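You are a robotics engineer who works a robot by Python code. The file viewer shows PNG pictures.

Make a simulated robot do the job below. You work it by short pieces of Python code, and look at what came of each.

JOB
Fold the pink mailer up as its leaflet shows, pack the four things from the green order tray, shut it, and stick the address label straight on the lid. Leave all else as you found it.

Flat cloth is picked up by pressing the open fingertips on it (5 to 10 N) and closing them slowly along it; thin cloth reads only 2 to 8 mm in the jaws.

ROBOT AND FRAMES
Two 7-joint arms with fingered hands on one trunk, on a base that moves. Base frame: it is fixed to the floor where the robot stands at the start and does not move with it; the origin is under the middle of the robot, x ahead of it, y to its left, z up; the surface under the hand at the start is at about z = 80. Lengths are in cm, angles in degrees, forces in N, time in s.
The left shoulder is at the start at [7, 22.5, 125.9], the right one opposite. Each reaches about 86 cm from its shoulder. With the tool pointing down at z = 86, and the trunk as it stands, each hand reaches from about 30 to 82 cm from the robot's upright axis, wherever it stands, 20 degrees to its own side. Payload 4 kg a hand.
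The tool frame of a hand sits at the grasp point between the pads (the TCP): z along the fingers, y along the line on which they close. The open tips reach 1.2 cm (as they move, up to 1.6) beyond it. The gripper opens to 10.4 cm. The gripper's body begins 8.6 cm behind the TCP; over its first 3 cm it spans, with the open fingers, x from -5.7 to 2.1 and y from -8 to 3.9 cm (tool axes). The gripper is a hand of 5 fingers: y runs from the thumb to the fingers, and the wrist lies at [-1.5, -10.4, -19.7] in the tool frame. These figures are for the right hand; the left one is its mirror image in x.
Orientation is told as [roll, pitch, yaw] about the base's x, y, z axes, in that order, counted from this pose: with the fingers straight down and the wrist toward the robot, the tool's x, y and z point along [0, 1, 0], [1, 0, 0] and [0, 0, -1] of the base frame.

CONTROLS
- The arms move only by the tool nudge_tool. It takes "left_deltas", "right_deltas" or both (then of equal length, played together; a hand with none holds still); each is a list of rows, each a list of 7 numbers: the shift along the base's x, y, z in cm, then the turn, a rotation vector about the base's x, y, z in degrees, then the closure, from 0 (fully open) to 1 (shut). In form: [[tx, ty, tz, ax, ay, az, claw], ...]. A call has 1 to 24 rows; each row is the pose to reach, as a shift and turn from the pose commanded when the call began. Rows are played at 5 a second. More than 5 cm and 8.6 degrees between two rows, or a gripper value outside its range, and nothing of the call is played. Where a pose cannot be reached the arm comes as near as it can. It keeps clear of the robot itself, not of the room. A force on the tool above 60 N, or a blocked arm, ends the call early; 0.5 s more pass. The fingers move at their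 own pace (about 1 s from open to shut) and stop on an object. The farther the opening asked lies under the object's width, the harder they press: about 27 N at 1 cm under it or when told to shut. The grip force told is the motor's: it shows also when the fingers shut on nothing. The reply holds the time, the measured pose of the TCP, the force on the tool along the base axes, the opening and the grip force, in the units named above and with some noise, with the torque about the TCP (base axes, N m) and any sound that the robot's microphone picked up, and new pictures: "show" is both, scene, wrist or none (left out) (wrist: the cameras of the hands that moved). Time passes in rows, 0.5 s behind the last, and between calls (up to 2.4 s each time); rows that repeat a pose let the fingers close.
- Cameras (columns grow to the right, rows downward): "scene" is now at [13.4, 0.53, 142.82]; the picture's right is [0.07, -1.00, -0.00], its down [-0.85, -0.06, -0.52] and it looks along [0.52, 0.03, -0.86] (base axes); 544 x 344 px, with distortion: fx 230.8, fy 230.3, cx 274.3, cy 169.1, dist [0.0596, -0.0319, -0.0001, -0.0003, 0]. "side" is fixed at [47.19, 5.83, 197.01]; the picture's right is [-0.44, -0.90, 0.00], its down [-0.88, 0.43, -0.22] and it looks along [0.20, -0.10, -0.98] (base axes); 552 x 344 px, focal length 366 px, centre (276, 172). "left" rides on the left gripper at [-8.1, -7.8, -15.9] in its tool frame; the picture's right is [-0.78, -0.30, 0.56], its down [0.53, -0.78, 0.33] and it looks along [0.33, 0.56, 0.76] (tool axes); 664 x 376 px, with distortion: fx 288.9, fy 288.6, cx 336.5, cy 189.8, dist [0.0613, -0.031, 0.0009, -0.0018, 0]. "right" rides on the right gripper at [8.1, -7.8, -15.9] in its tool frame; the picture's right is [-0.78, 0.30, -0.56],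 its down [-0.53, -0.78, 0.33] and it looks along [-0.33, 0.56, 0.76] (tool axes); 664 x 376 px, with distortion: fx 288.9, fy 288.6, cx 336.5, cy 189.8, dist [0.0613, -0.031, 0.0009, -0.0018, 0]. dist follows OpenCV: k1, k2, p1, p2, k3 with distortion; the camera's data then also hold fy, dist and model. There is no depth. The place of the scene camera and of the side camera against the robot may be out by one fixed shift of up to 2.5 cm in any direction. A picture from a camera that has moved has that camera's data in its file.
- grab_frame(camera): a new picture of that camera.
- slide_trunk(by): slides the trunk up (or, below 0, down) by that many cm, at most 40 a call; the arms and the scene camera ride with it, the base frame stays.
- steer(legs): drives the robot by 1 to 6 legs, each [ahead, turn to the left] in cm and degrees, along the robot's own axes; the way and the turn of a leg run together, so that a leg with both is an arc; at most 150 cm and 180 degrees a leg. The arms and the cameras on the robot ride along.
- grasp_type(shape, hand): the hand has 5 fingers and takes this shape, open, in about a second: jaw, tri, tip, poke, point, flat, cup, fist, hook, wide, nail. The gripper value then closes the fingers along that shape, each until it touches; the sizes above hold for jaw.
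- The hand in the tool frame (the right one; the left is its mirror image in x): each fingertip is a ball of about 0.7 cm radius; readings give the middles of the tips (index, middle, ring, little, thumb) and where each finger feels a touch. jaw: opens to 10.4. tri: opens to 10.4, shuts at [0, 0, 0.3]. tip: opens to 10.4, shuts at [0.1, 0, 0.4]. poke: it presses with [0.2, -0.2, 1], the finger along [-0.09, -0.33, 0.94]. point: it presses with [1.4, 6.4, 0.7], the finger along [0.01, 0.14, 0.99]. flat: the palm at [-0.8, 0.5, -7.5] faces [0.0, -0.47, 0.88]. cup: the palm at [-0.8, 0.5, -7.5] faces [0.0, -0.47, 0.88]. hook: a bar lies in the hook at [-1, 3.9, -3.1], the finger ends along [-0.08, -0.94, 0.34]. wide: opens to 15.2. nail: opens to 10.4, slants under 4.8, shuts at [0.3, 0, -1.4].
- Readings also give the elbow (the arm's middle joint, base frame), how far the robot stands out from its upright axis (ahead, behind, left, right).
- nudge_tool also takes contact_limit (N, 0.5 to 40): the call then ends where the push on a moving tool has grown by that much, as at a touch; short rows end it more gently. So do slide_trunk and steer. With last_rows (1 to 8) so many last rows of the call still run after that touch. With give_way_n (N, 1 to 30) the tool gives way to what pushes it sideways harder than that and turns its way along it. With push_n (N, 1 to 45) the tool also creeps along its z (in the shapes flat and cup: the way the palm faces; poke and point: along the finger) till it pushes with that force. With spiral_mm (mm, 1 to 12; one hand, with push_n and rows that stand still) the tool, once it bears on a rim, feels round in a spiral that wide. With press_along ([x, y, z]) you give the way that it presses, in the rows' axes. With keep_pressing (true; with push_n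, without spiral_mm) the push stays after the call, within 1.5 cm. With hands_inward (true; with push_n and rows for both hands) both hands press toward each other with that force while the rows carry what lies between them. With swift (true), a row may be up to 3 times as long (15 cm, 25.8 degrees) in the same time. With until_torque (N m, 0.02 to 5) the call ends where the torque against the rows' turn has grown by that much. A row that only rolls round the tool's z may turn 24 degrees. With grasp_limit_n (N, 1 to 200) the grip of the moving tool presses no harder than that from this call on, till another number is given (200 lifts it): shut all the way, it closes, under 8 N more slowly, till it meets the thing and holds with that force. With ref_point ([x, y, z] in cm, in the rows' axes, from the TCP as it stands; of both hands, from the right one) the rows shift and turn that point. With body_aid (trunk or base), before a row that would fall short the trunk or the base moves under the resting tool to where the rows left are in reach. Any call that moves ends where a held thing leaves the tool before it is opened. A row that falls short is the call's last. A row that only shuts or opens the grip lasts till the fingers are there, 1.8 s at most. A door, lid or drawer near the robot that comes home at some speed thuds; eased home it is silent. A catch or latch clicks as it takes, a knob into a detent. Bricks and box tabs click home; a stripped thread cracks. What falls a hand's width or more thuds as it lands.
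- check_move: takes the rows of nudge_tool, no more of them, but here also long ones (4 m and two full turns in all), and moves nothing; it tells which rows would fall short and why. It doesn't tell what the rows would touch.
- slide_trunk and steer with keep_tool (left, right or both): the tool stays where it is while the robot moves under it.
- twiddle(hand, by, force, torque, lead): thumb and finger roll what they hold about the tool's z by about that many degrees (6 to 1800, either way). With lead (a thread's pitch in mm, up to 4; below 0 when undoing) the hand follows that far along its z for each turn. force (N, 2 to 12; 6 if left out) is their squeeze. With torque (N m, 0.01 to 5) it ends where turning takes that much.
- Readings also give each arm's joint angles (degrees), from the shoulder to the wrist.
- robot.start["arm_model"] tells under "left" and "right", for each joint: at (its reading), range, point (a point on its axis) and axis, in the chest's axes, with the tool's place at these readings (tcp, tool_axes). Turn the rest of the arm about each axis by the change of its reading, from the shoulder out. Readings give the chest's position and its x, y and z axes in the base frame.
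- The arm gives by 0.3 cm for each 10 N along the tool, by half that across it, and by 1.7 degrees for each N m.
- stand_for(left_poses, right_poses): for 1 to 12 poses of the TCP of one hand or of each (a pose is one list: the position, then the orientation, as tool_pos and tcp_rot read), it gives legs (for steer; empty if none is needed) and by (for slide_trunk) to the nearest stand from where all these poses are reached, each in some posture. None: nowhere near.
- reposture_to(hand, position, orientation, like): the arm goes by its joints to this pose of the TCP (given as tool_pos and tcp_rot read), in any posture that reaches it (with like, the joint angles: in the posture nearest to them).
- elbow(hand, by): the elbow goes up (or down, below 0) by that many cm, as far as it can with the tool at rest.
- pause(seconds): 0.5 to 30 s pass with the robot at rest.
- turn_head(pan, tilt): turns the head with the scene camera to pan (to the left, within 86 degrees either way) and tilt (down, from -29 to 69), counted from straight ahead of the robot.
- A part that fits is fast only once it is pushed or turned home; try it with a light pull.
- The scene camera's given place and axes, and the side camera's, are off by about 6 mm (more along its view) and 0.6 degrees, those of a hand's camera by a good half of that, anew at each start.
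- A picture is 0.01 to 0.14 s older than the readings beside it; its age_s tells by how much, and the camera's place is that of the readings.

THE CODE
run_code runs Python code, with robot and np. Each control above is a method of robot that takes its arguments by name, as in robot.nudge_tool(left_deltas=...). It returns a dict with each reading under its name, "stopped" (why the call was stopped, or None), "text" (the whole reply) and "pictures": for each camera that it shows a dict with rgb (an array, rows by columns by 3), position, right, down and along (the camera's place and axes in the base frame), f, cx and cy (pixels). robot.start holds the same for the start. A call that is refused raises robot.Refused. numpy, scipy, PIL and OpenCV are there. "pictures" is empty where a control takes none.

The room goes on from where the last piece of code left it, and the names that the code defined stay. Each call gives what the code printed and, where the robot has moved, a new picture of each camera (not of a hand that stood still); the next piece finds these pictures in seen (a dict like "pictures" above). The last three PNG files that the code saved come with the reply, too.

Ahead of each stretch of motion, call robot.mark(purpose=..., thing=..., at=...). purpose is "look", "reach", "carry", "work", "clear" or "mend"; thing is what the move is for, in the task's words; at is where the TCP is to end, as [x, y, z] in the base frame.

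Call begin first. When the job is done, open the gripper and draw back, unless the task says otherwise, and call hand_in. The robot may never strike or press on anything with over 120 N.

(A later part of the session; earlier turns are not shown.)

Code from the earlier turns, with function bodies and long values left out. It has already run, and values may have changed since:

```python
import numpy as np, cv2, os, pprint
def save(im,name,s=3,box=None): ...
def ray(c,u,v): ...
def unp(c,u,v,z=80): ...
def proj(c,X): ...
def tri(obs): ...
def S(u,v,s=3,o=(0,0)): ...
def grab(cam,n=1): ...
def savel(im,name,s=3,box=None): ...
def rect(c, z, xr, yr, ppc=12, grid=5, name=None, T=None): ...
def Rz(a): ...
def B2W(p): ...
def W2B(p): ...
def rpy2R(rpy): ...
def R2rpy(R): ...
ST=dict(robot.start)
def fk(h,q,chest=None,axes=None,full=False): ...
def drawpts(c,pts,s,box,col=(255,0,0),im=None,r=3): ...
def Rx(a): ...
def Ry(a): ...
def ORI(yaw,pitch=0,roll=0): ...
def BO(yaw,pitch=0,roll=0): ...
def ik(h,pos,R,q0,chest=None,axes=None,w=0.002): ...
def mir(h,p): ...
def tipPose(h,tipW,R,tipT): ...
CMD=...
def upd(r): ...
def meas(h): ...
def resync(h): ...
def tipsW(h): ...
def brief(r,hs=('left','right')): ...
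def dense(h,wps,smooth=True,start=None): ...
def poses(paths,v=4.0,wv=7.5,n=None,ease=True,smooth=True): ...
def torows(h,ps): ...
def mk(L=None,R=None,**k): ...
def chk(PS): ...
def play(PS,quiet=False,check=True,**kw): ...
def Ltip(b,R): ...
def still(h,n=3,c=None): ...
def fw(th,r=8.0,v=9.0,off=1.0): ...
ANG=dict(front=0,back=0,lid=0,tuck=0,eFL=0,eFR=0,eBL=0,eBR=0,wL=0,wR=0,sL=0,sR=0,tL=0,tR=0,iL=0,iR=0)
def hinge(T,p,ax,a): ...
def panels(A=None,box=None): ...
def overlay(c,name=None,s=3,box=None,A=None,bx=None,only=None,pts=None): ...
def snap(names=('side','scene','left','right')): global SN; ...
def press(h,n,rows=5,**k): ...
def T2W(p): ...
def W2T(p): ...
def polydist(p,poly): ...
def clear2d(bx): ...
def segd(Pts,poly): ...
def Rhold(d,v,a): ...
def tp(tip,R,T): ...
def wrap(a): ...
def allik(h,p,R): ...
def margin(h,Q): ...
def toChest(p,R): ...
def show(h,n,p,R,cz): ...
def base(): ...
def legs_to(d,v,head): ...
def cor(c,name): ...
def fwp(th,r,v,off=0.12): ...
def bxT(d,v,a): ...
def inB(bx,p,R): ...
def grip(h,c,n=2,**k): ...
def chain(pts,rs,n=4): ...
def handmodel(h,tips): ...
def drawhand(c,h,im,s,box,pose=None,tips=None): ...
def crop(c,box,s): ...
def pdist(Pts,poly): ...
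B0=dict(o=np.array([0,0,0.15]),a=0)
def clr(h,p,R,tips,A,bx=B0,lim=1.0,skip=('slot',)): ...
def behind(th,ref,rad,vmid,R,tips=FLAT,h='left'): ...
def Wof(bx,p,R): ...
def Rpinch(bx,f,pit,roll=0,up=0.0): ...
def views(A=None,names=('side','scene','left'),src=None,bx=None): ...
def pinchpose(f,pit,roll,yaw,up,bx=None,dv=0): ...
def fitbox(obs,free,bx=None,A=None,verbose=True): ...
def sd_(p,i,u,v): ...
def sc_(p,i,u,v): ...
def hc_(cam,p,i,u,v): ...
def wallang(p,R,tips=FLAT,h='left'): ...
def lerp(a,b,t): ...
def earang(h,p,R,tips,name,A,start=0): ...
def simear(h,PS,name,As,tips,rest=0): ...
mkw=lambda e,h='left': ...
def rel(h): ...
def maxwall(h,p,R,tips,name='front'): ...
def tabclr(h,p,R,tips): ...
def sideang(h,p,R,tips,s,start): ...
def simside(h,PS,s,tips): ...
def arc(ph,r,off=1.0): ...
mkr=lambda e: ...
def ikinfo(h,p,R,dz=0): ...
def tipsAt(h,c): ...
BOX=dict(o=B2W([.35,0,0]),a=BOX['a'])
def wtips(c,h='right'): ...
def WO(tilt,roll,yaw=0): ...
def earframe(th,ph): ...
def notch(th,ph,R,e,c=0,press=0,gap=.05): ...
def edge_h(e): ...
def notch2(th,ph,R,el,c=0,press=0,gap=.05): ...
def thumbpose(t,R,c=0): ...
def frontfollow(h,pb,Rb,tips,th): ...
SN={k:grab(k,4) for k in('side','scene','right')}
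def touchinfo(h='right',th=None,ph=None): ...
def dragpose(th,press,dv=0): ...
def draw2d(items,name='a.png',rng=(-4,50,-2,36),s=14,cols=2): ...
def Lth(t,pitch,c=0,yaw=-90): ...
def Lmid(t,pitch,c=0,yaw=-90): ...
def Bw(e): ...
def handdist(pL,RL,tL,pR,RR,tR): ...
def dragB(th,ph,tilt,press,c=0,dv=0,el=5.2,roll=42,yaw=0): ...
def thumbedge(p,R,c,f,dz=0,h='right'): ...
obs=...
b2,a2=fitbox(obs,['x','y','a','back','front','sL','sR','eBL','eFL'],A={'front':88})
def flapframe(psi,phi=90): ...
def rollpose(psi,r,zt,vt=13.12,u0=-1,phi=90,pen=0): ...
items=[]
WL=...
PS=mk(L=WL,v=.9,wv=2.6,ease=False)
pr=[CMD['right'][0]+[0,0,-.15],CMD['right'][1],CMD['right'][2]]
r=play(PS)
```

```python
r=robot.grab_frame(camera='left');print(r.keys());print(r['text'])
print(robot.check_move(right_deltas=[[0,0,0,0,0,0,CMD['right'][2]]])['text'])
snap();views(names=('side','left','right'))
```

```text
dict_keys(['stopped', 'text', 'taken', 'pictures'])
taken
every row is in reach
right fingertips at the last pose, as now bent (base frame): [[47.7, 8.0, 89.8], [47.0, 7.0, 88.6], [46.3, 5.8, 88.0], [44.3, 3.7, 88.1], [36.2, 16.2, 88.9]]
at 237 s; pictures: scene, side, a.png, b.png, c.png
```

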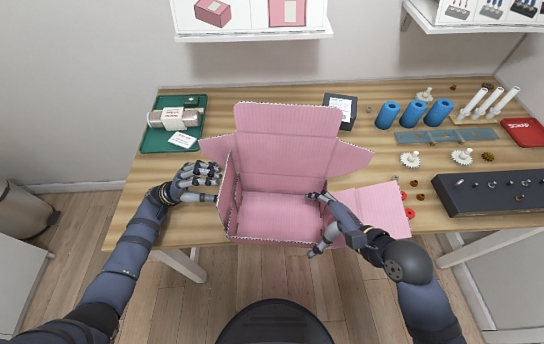

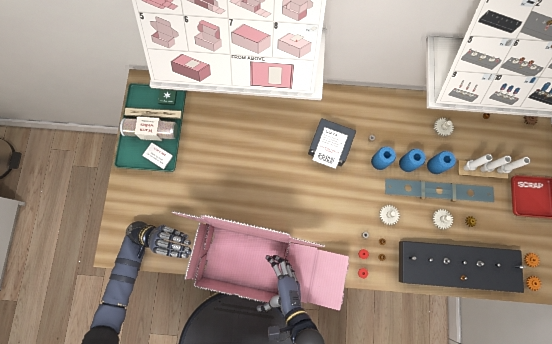

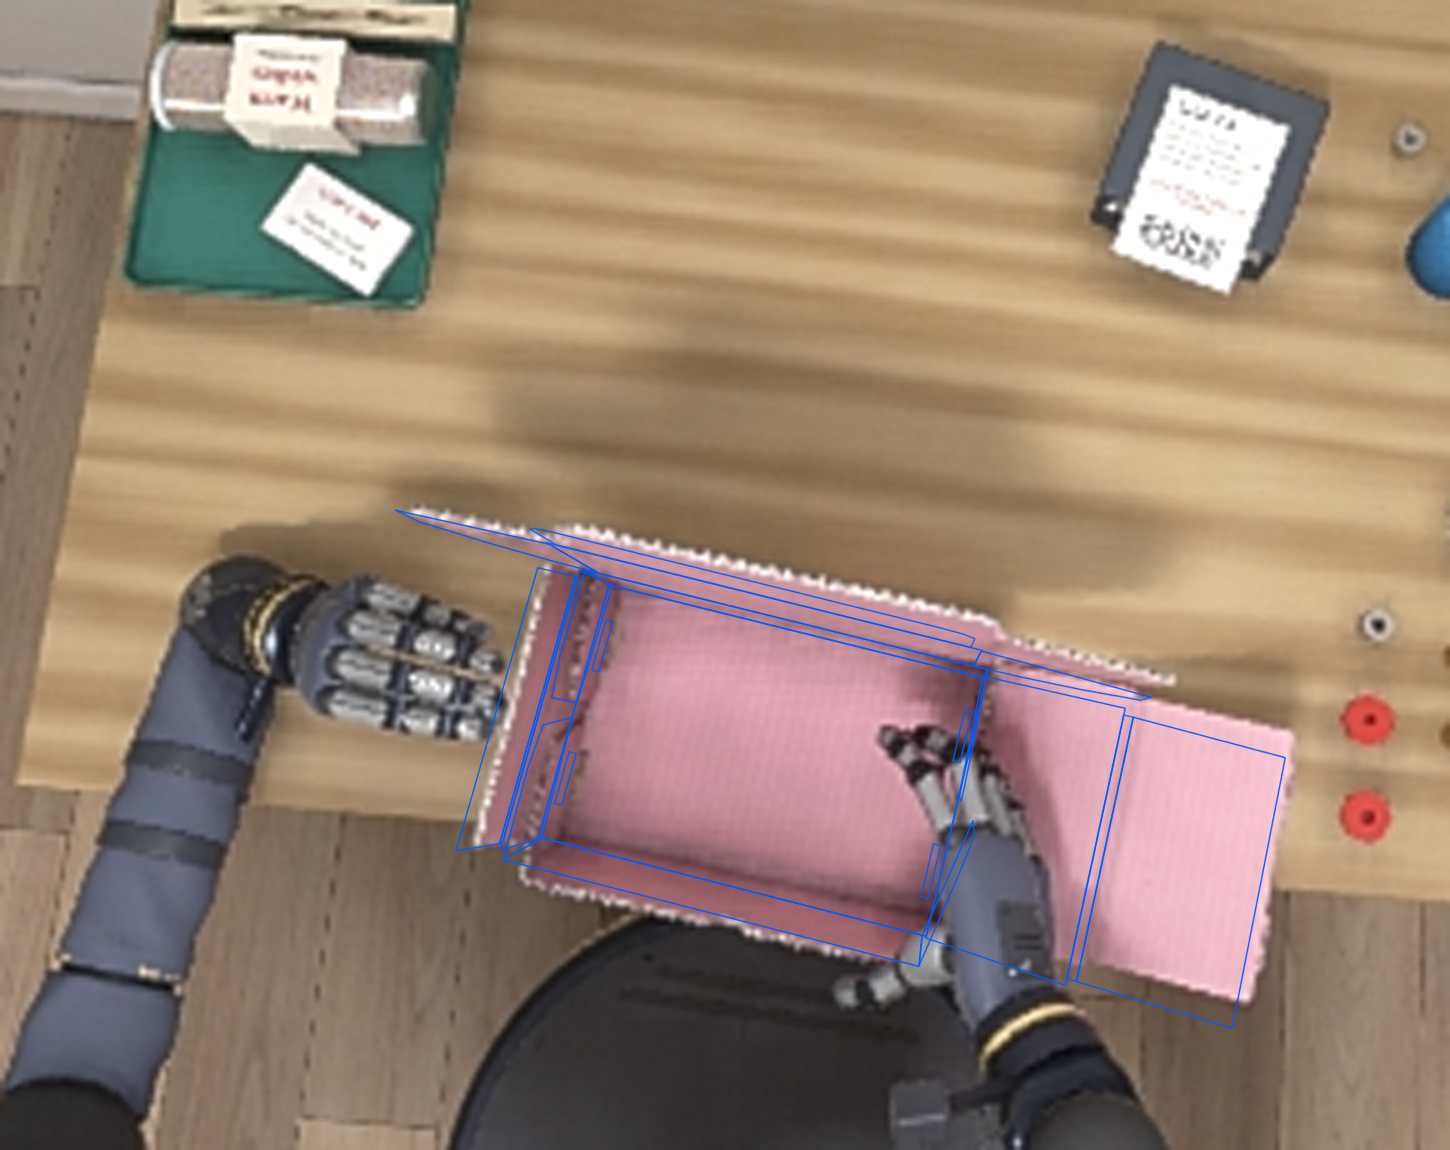

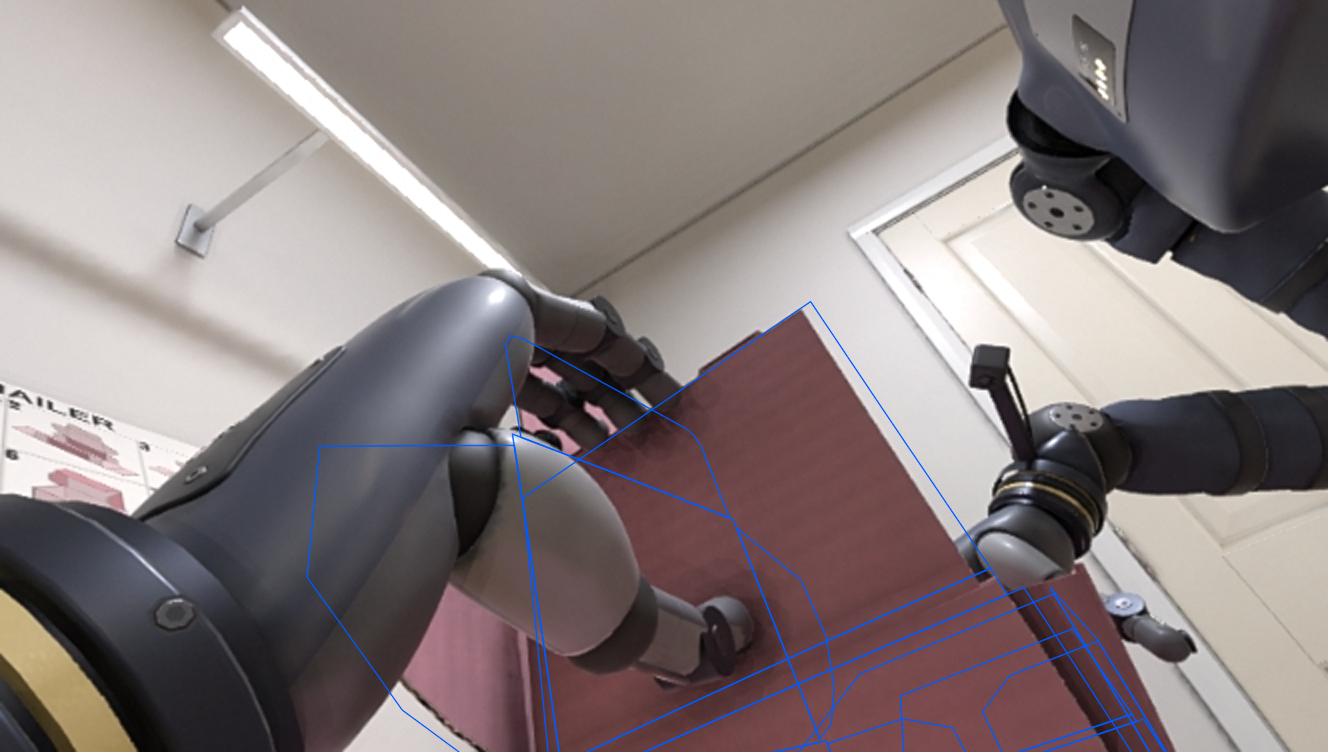

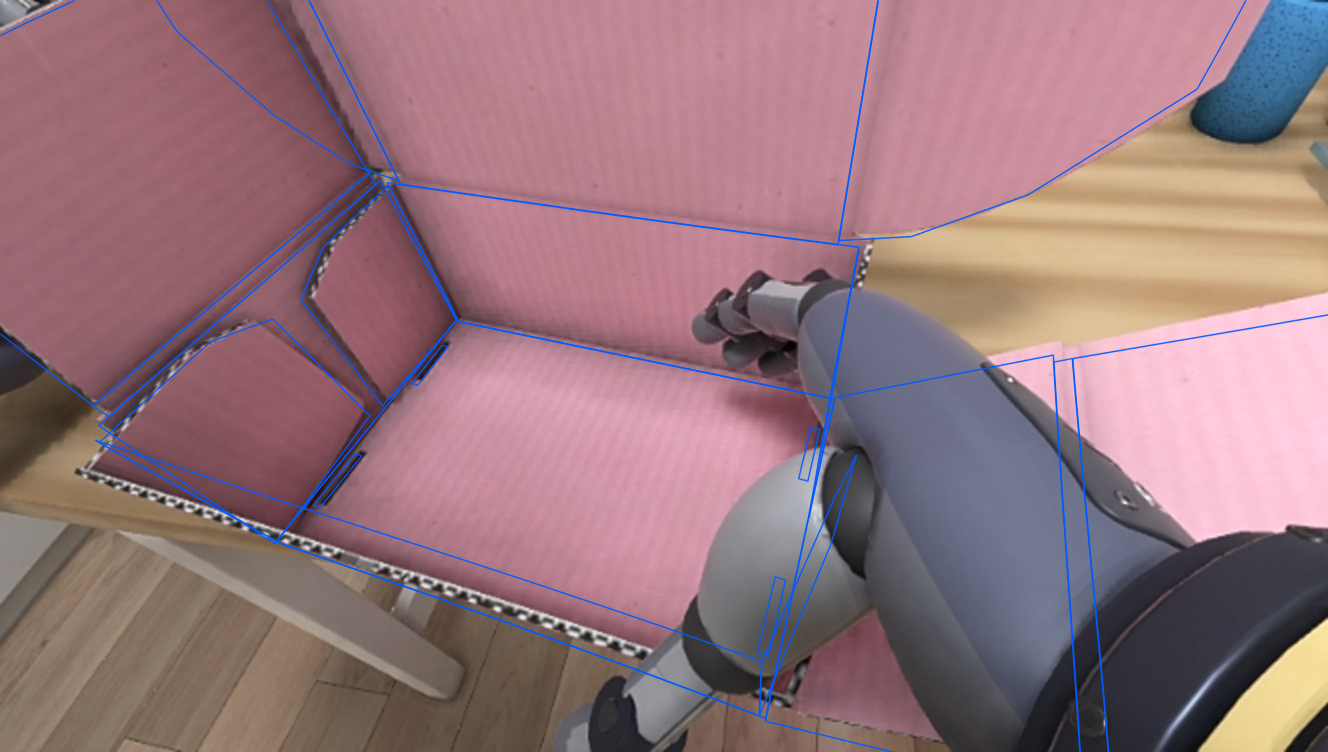

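```python
r=upd(robot.pause(seconds=.5))
for k in ('time','left_gripper_width','left_grasp_force','left_fingertips','left_touch','left_wrist_force','right_gripper_width','right_grasp_force','right_fingertips','right_touch','right_wrist_force'): print(k,r[k])
touchinfo('left');touchinfo('right',88,88)
snap()
def tipsnow(h):
    p,R=meas(h);return np.array(ST[h+'_fingertips'])@R.T+p
for h in('left','right'): print(h,np.array([W2B(x) for x in tipsnow(h)]).round(1).tolist())
overlay(SN['left'],'a.png',s=2,pts=list(tipsnow('left'))+list(tipsnow('right')),only=())
overlay(cor(SN['scene'],'scene'),'b.png',s=5,box=(120,70,420,310),pts=list(tipsnow('left'))+list(tipsnow('right')),only=())
overlay(cor(SN['side'],'side'),'c.png',s=5,box=(90,110,380,340),only=())
```

```text
time 237.8
left_gripper_width 5.85
left_grasp_force 0.0
left_fingertips [[-0.68, 3.78, 0.44], [1.13, 3.81, 0.43], [2.83, 3.67, 0.02], [4.15, 3.6, -1.05], [-0.05, -3.76, 0.18]]
left_touch [None, None, None, None, [-0.46, -4.07, 1.01]]
left_wrist_force [0.0, 0.5, 0.1]
right_gripper_width 12.63
right_grasp_force 0.0
right_fingertips [[0.58, 7.02, -0.46], [-1.04, 6.95, -0.29], [-2.44, 7.22, -0.7], [-4.45, 6.91, -2.82], [0.03, -7.07, -0.45]]
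right_touch [None, None, [-3.32, 6.94, -3.21], [-4.24, 6.93, -2.66], None]
right_wrist_force [-0.4, -0.4, 2.5]
thumb [-0.46, -4.07, 1.01] box [-1.26 12.33 12.69] 
F box [-0.3  0.4  0.1]
ring [-3.32, 6.94, -3.21] box [  3.04 -12.16   9.04] (' ear e,h,out', array([ 5.17,  8.76, -0.02]))
little [-4.24, 6.93, -2.66] box [  3.08 -12.48   8.01] (' ear e,h,out', array([5.11, 7.74, 0.3 ]))
F box [-0.1 -0.6  2.5]
left [[-1.5, 13.3, 20.5], [0.3, 13.3, 20.5], [2.0, 13.7, 20.4], [3.3, 14.7, 20.3], [-0.9, 13.2, 13.0]]
right [[2.9, -7.4, 9.6], [3.0, -8.5, 8.4], [3.3, -9.8, 7.8], [3.1, -12.7, 8.0], [-11.1, -8.3, 8.6]]
at 238 s; pictures: scene, left, side, a.png, b.png, c.png
```

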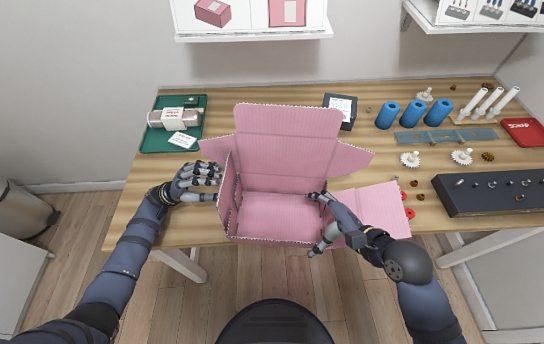

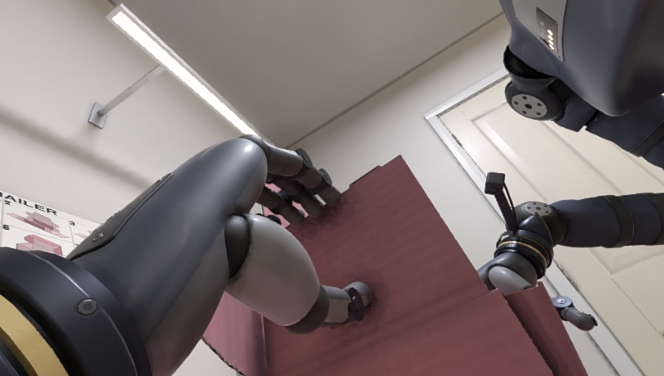

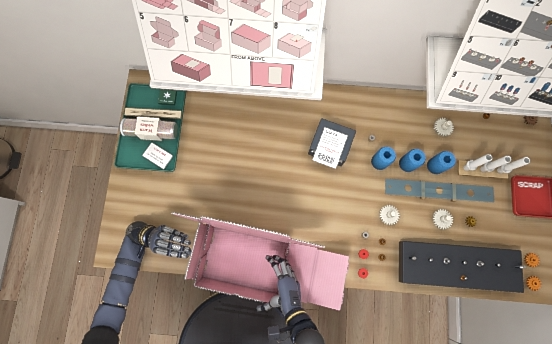

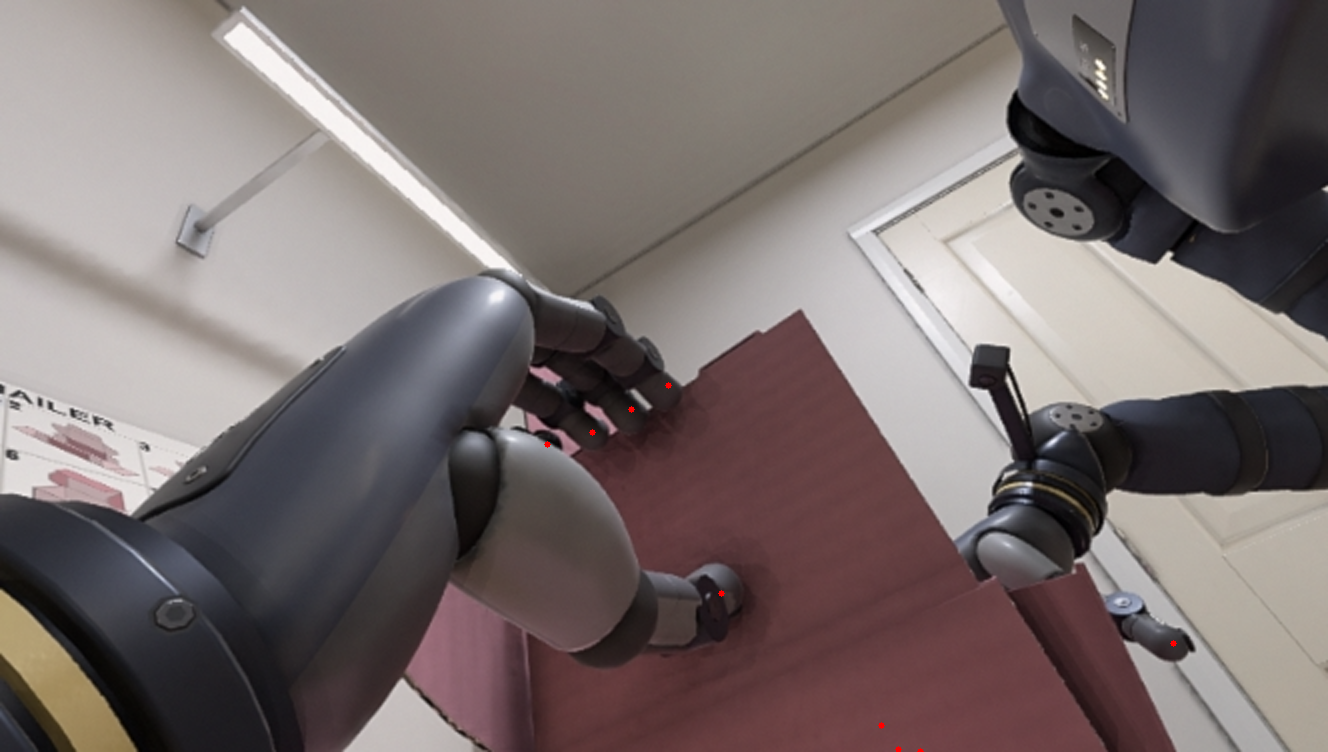

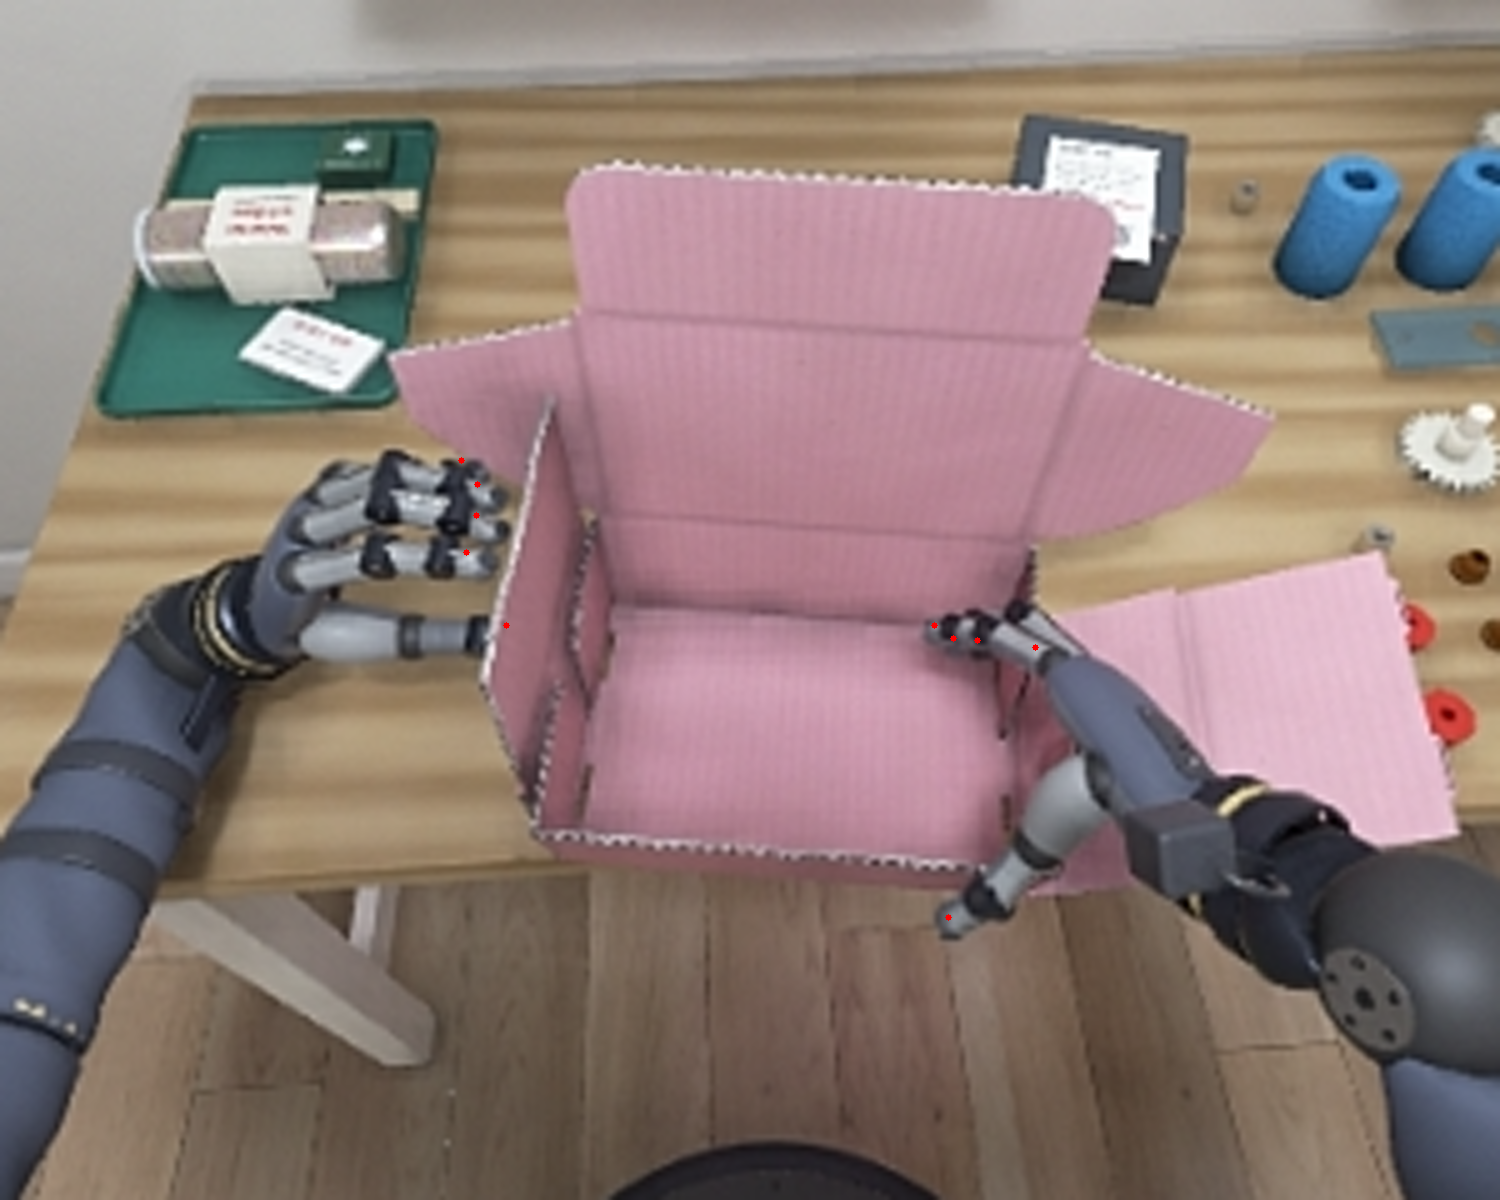

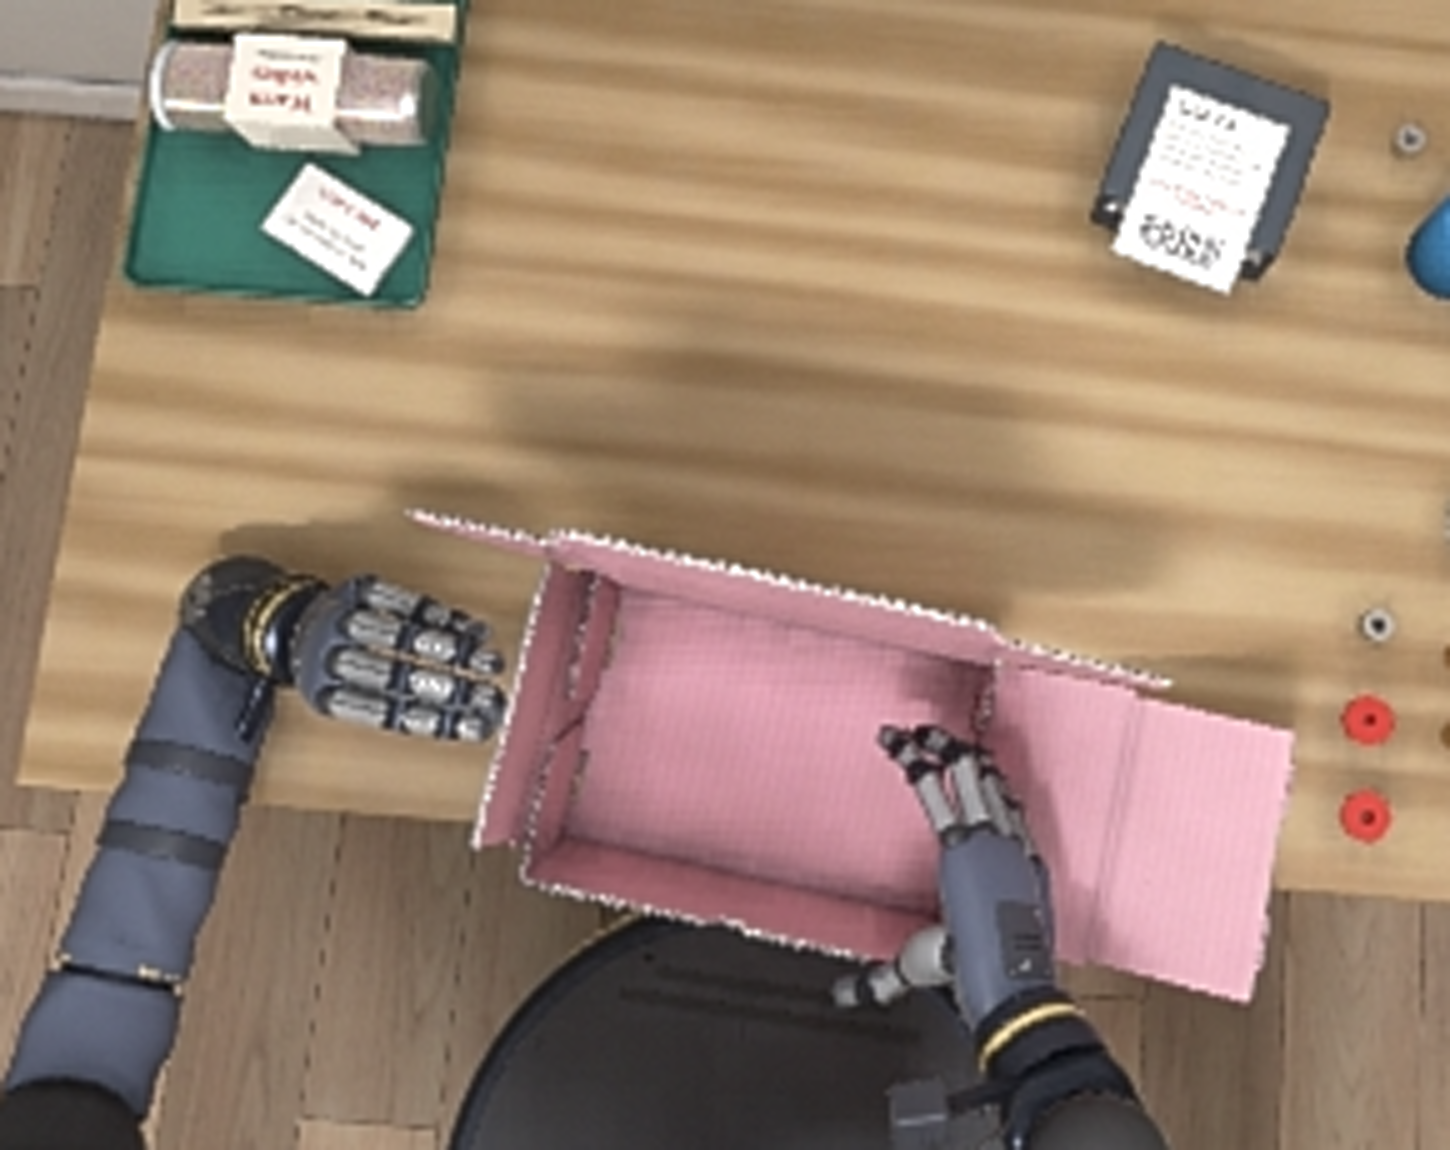

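```python
for i in range(2):
    r=upd(robot.pause(seconds=.5))
    print(r['time'],r['left_gripper_width'],r['left_grasp_force'],np.array(r['left_fingertips'])[:,1],r['right_gripper_width'],r['right_grasp_force'],np.array(r['right_fingertips'])[:,1],r['right_wrist_force'],r['left_wrist_force'])
snap();views(names=('side','scene','right'))
```

```text
238.5 5.65 0.0 [ 3.78  3.81  3.67  3.6  -3.47] 12.64 0.0 [ 7.02  6.95  6.91  6.83 -7.03] [-0.1, -0.5, 3.3] [0.7, 0.6, 0.1]
239.1 5.88 0.0 [ 3.78  3.81  3.67  3.6  -3.58] 12.64 0.1 [ 7.02  6.95  6.9   6.83 -7.03] [-1.8, -0.2, 2.7] [0.1, 0.2, 0.2]
at 239 s; pictures: scene, side, a.png, b.png, c.png
```

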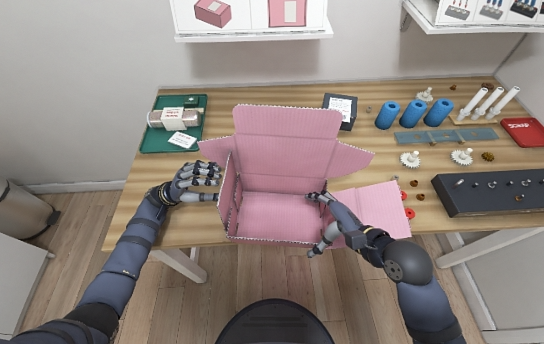

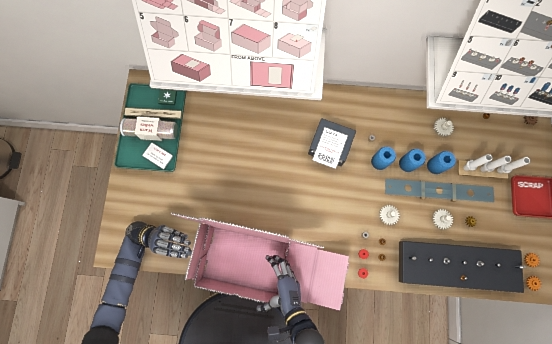

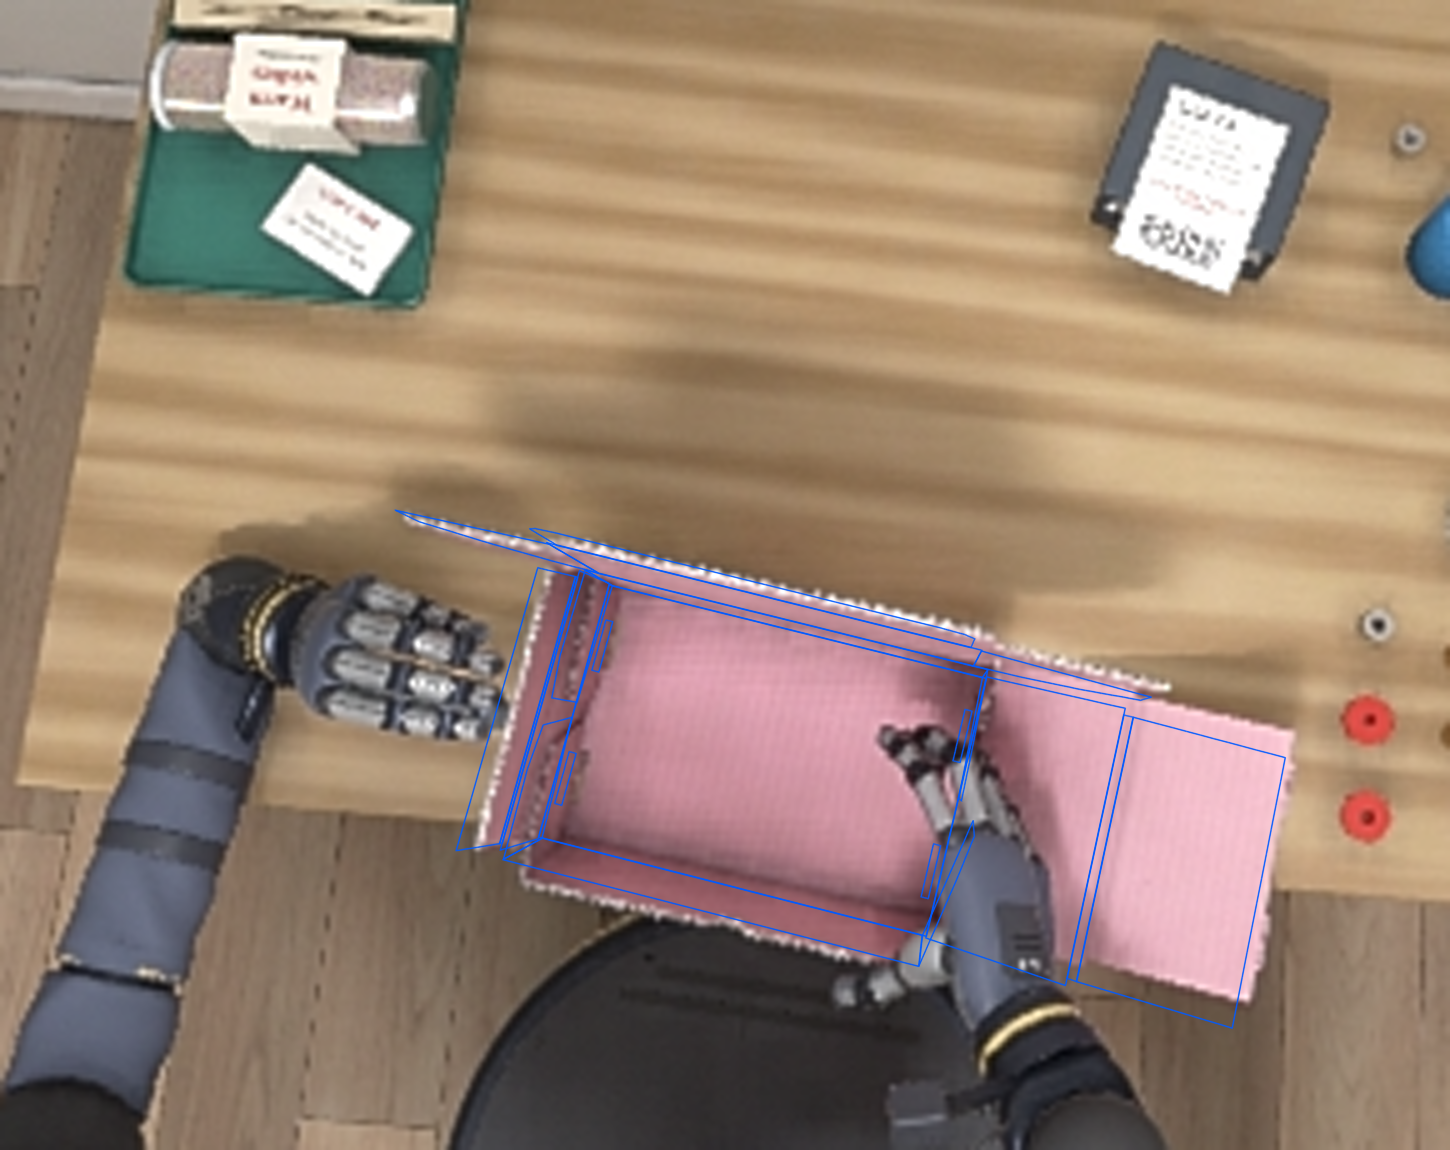

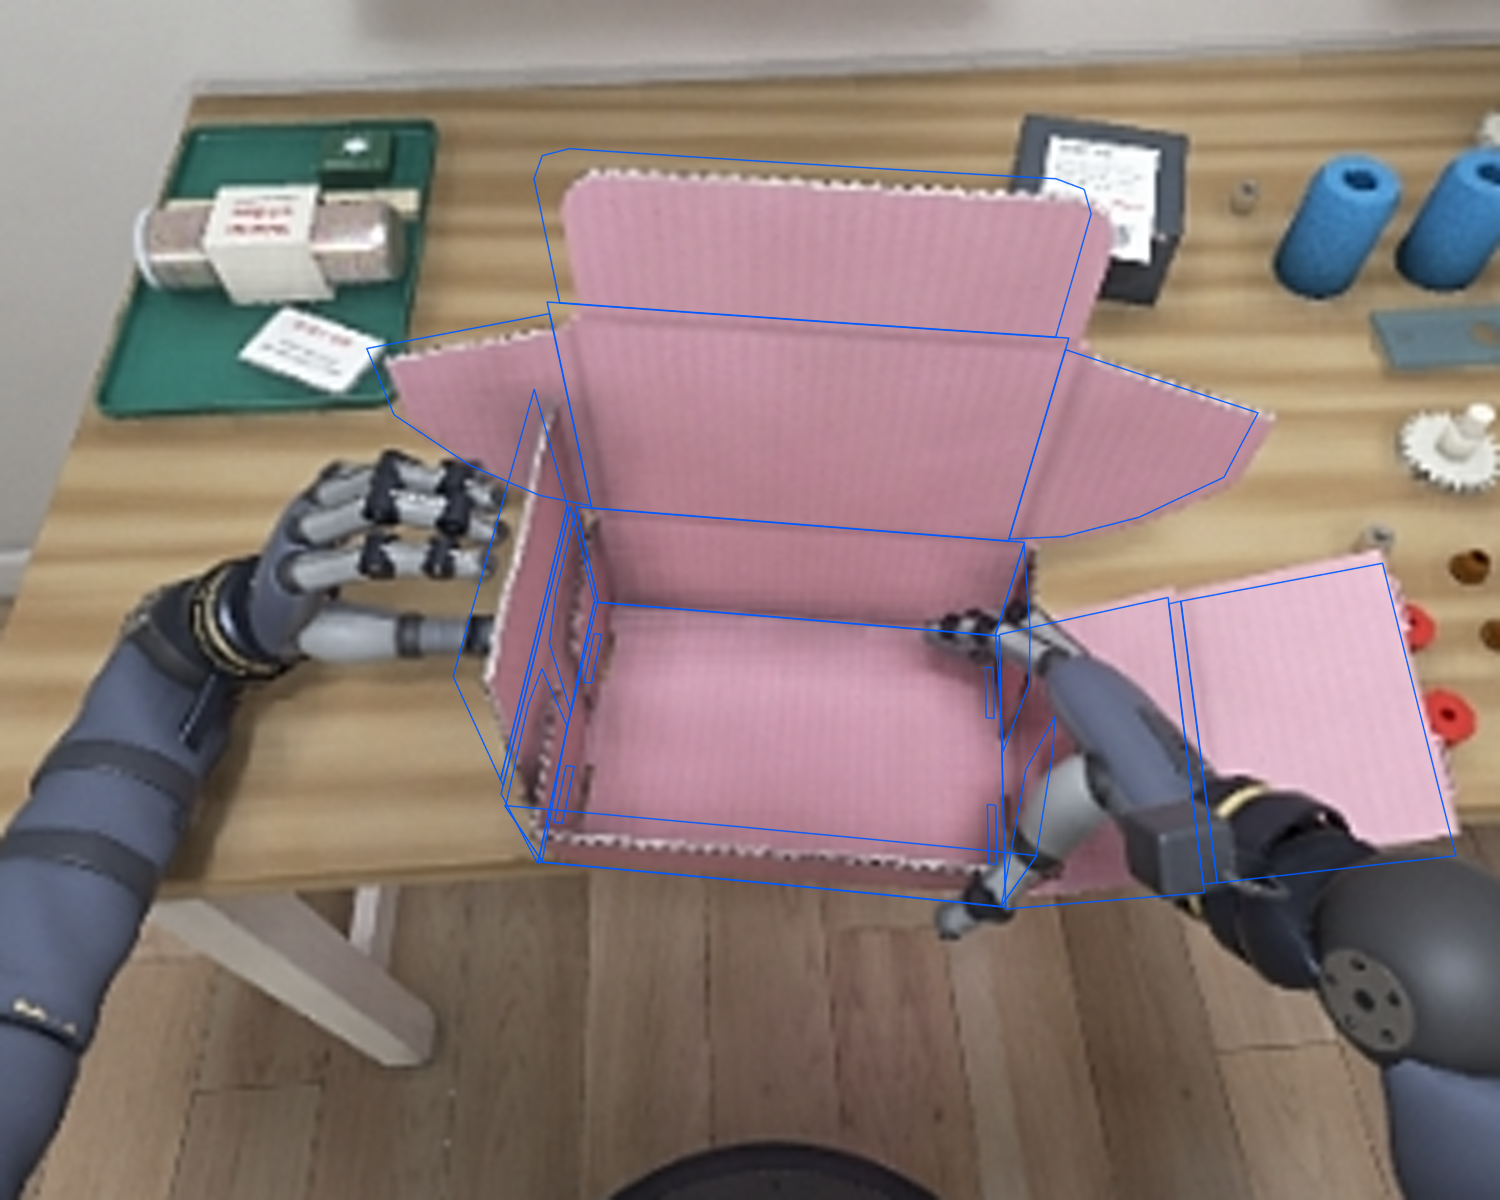

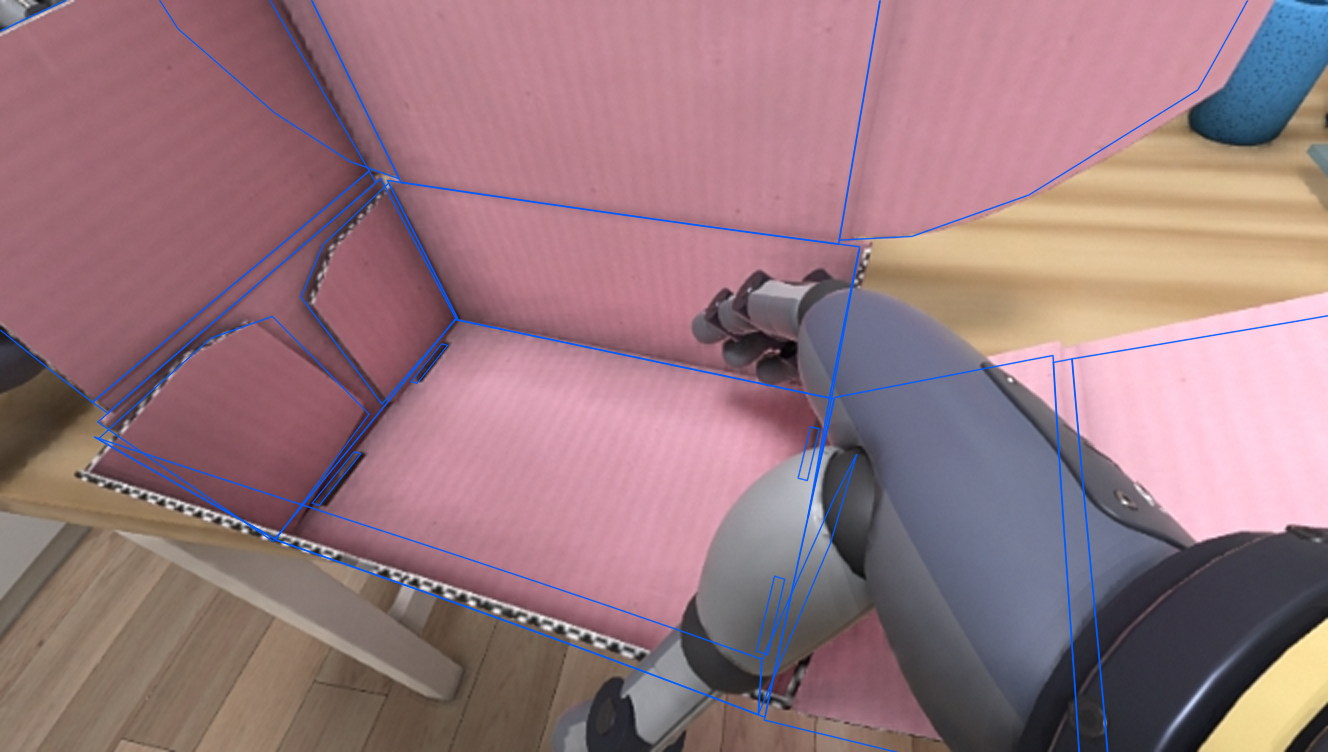

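```python
obs=[sd_('iL',1,478,848),sd_('iL',2,548,570),sd_('iR',2,1293,731),sd_('iR',1,1250,1001),sd_('wL',4,405,515),sd_('wR',4,1170,686),sd_('front',2,523,882),sd_('sR',2,1137,690),
 sc_('iL',1,488,676),sc_('iL',2,555,403),sc_('iR',2,1378,545),sc_('iR',1,1460,828),sc_('wL',4,388,356),sc_('wR',4,1275,411),sc_('front',2,533,826),
 hc_('right','eBL',1,380,402),hc_('right','eFL',1,367,405),hc_('right','eFL',2,262,322),hc_('right','front',2,83,472),hc_('right','front',3,778,700),hc_('right','floor',2,457,320),hc_('right','back',2,388,183),hc_('right','back',3,866,243),hc_('right','slotLb','c',433,363),hc_('right','slotLf','c',342,478),hc_('right','sR',2,1060,343)]
b3,a3=fitbox(obs,['x','y','z','a','roll','pit','back','front','sL','sR','eBL','eFL'])
b2,a2=fitbox(obs,['x','y','a','back','front','sL','sR','eBL','eFL'])
BOX.update(o=b2['o'],a=b2['a']);ANG.update({k:round(float(a2[k]),1) for k in('back','front','sL','sR','eBL','eFL')})
touchinfo('left');touchinfo('right',ANG['back'],88)
for h in('left','right'): print(h,np.array([W2B(x) for x in tipsnow(h)]).round(1).tolist(),rel(h)[0],W2B(CMD[h][0]))
pb,Rb=W2B(CMD['right'][0]),Rz(-BOX['a'])@CMD['right'][1];print(R2rpy(Rb))
print(clr('right',pb,Rb,wtips(.17),{'eBR':88,'eFR':85},lim=2))
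views(names=('side','right'))
```

```text
T [  5.49 -46.3    0.  ] yaw-TA -7.3 {'roll': np.float64(1.5), 'pit': np.float64(0.3)} {'back': np.float64(89.6), 'front': np.float64(80.2), 'sL': np.float64(89.7), 'sR': np.float64(36.7), 'eBL': np.float64(83.9), 'eFL': np.float64(89.6)} res [0.4 0.2 0.1 0.1 0.4 0.1 0.4 0.3 0.1 0.8 0.  0.1 0.4 0.3 0.4 0.  0.2 0.1 0.2 0.7 0.1 0.3 0.4 0.1 0.2 0.3]
T [  5.53 -46.3    0.15] yaw-TA -7.6 {} {'back': np.float64(89.6), 'front': np.float64(79.9), 'sL': np.float64(91.2), 'sR': np.float64(35.5), 'eBL': np.float64(82.5), 'eFL': np.float64(89.5)} res [0.3 0.2 0.3 0.4 0.4 0.5 0.6 0.3 0.1 0.7 0.4 0.3 0.8 0.7 0.7 0.  0.2 0.2 0.1 0.4 0.2 0.2 0.3 0.2 0.4 0.2]
thumb [-0.31, -4.07, 1.2] box [-1.18 12.75 12.61] 
F box [-0.   0.2  0.2]
ring [-3.3, 6.82, -3.17] box [  2.14 -11.61   9.  ] (' ear e,h,out', array([ 5.8 ,  8.86, -0.6 ]))
little [-4.35, 6.78, -2.52] box [  2.15 -11.96   7.82] (' ear e,h,out', array([ 5.8 ,  7.68, -0.24]))
F box [-1.3 -1.3  2.7]
left [[-1.6, 13.9, 20.4], [0.3, 13.8, 20.5], [2.0, 14.2, 20.3], [3.3, 15.2, 20.2], [-0.9, 13.7, 13.1]] [-0.85 14.12 16.62] [-1.1  14.02 16.45]
right [[2.3, -6.9, 9.6], [2.3, -8.0, 8.4], [2.3, -9.4, 7.5], [2.2, -12.3, 7.8], [-11.7, -7.4, 8.6]] [-4.69 -7.06  8.57] [-4.69 -7.08  8.94]
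[42.   -2.32  0.09]
{'front': (0.3, 'thumb'), 'eFR': (1.4, 'ring'), 'eBR': (-0.7, 'little')}
at 239 s; pictures: a.png, b.png
```

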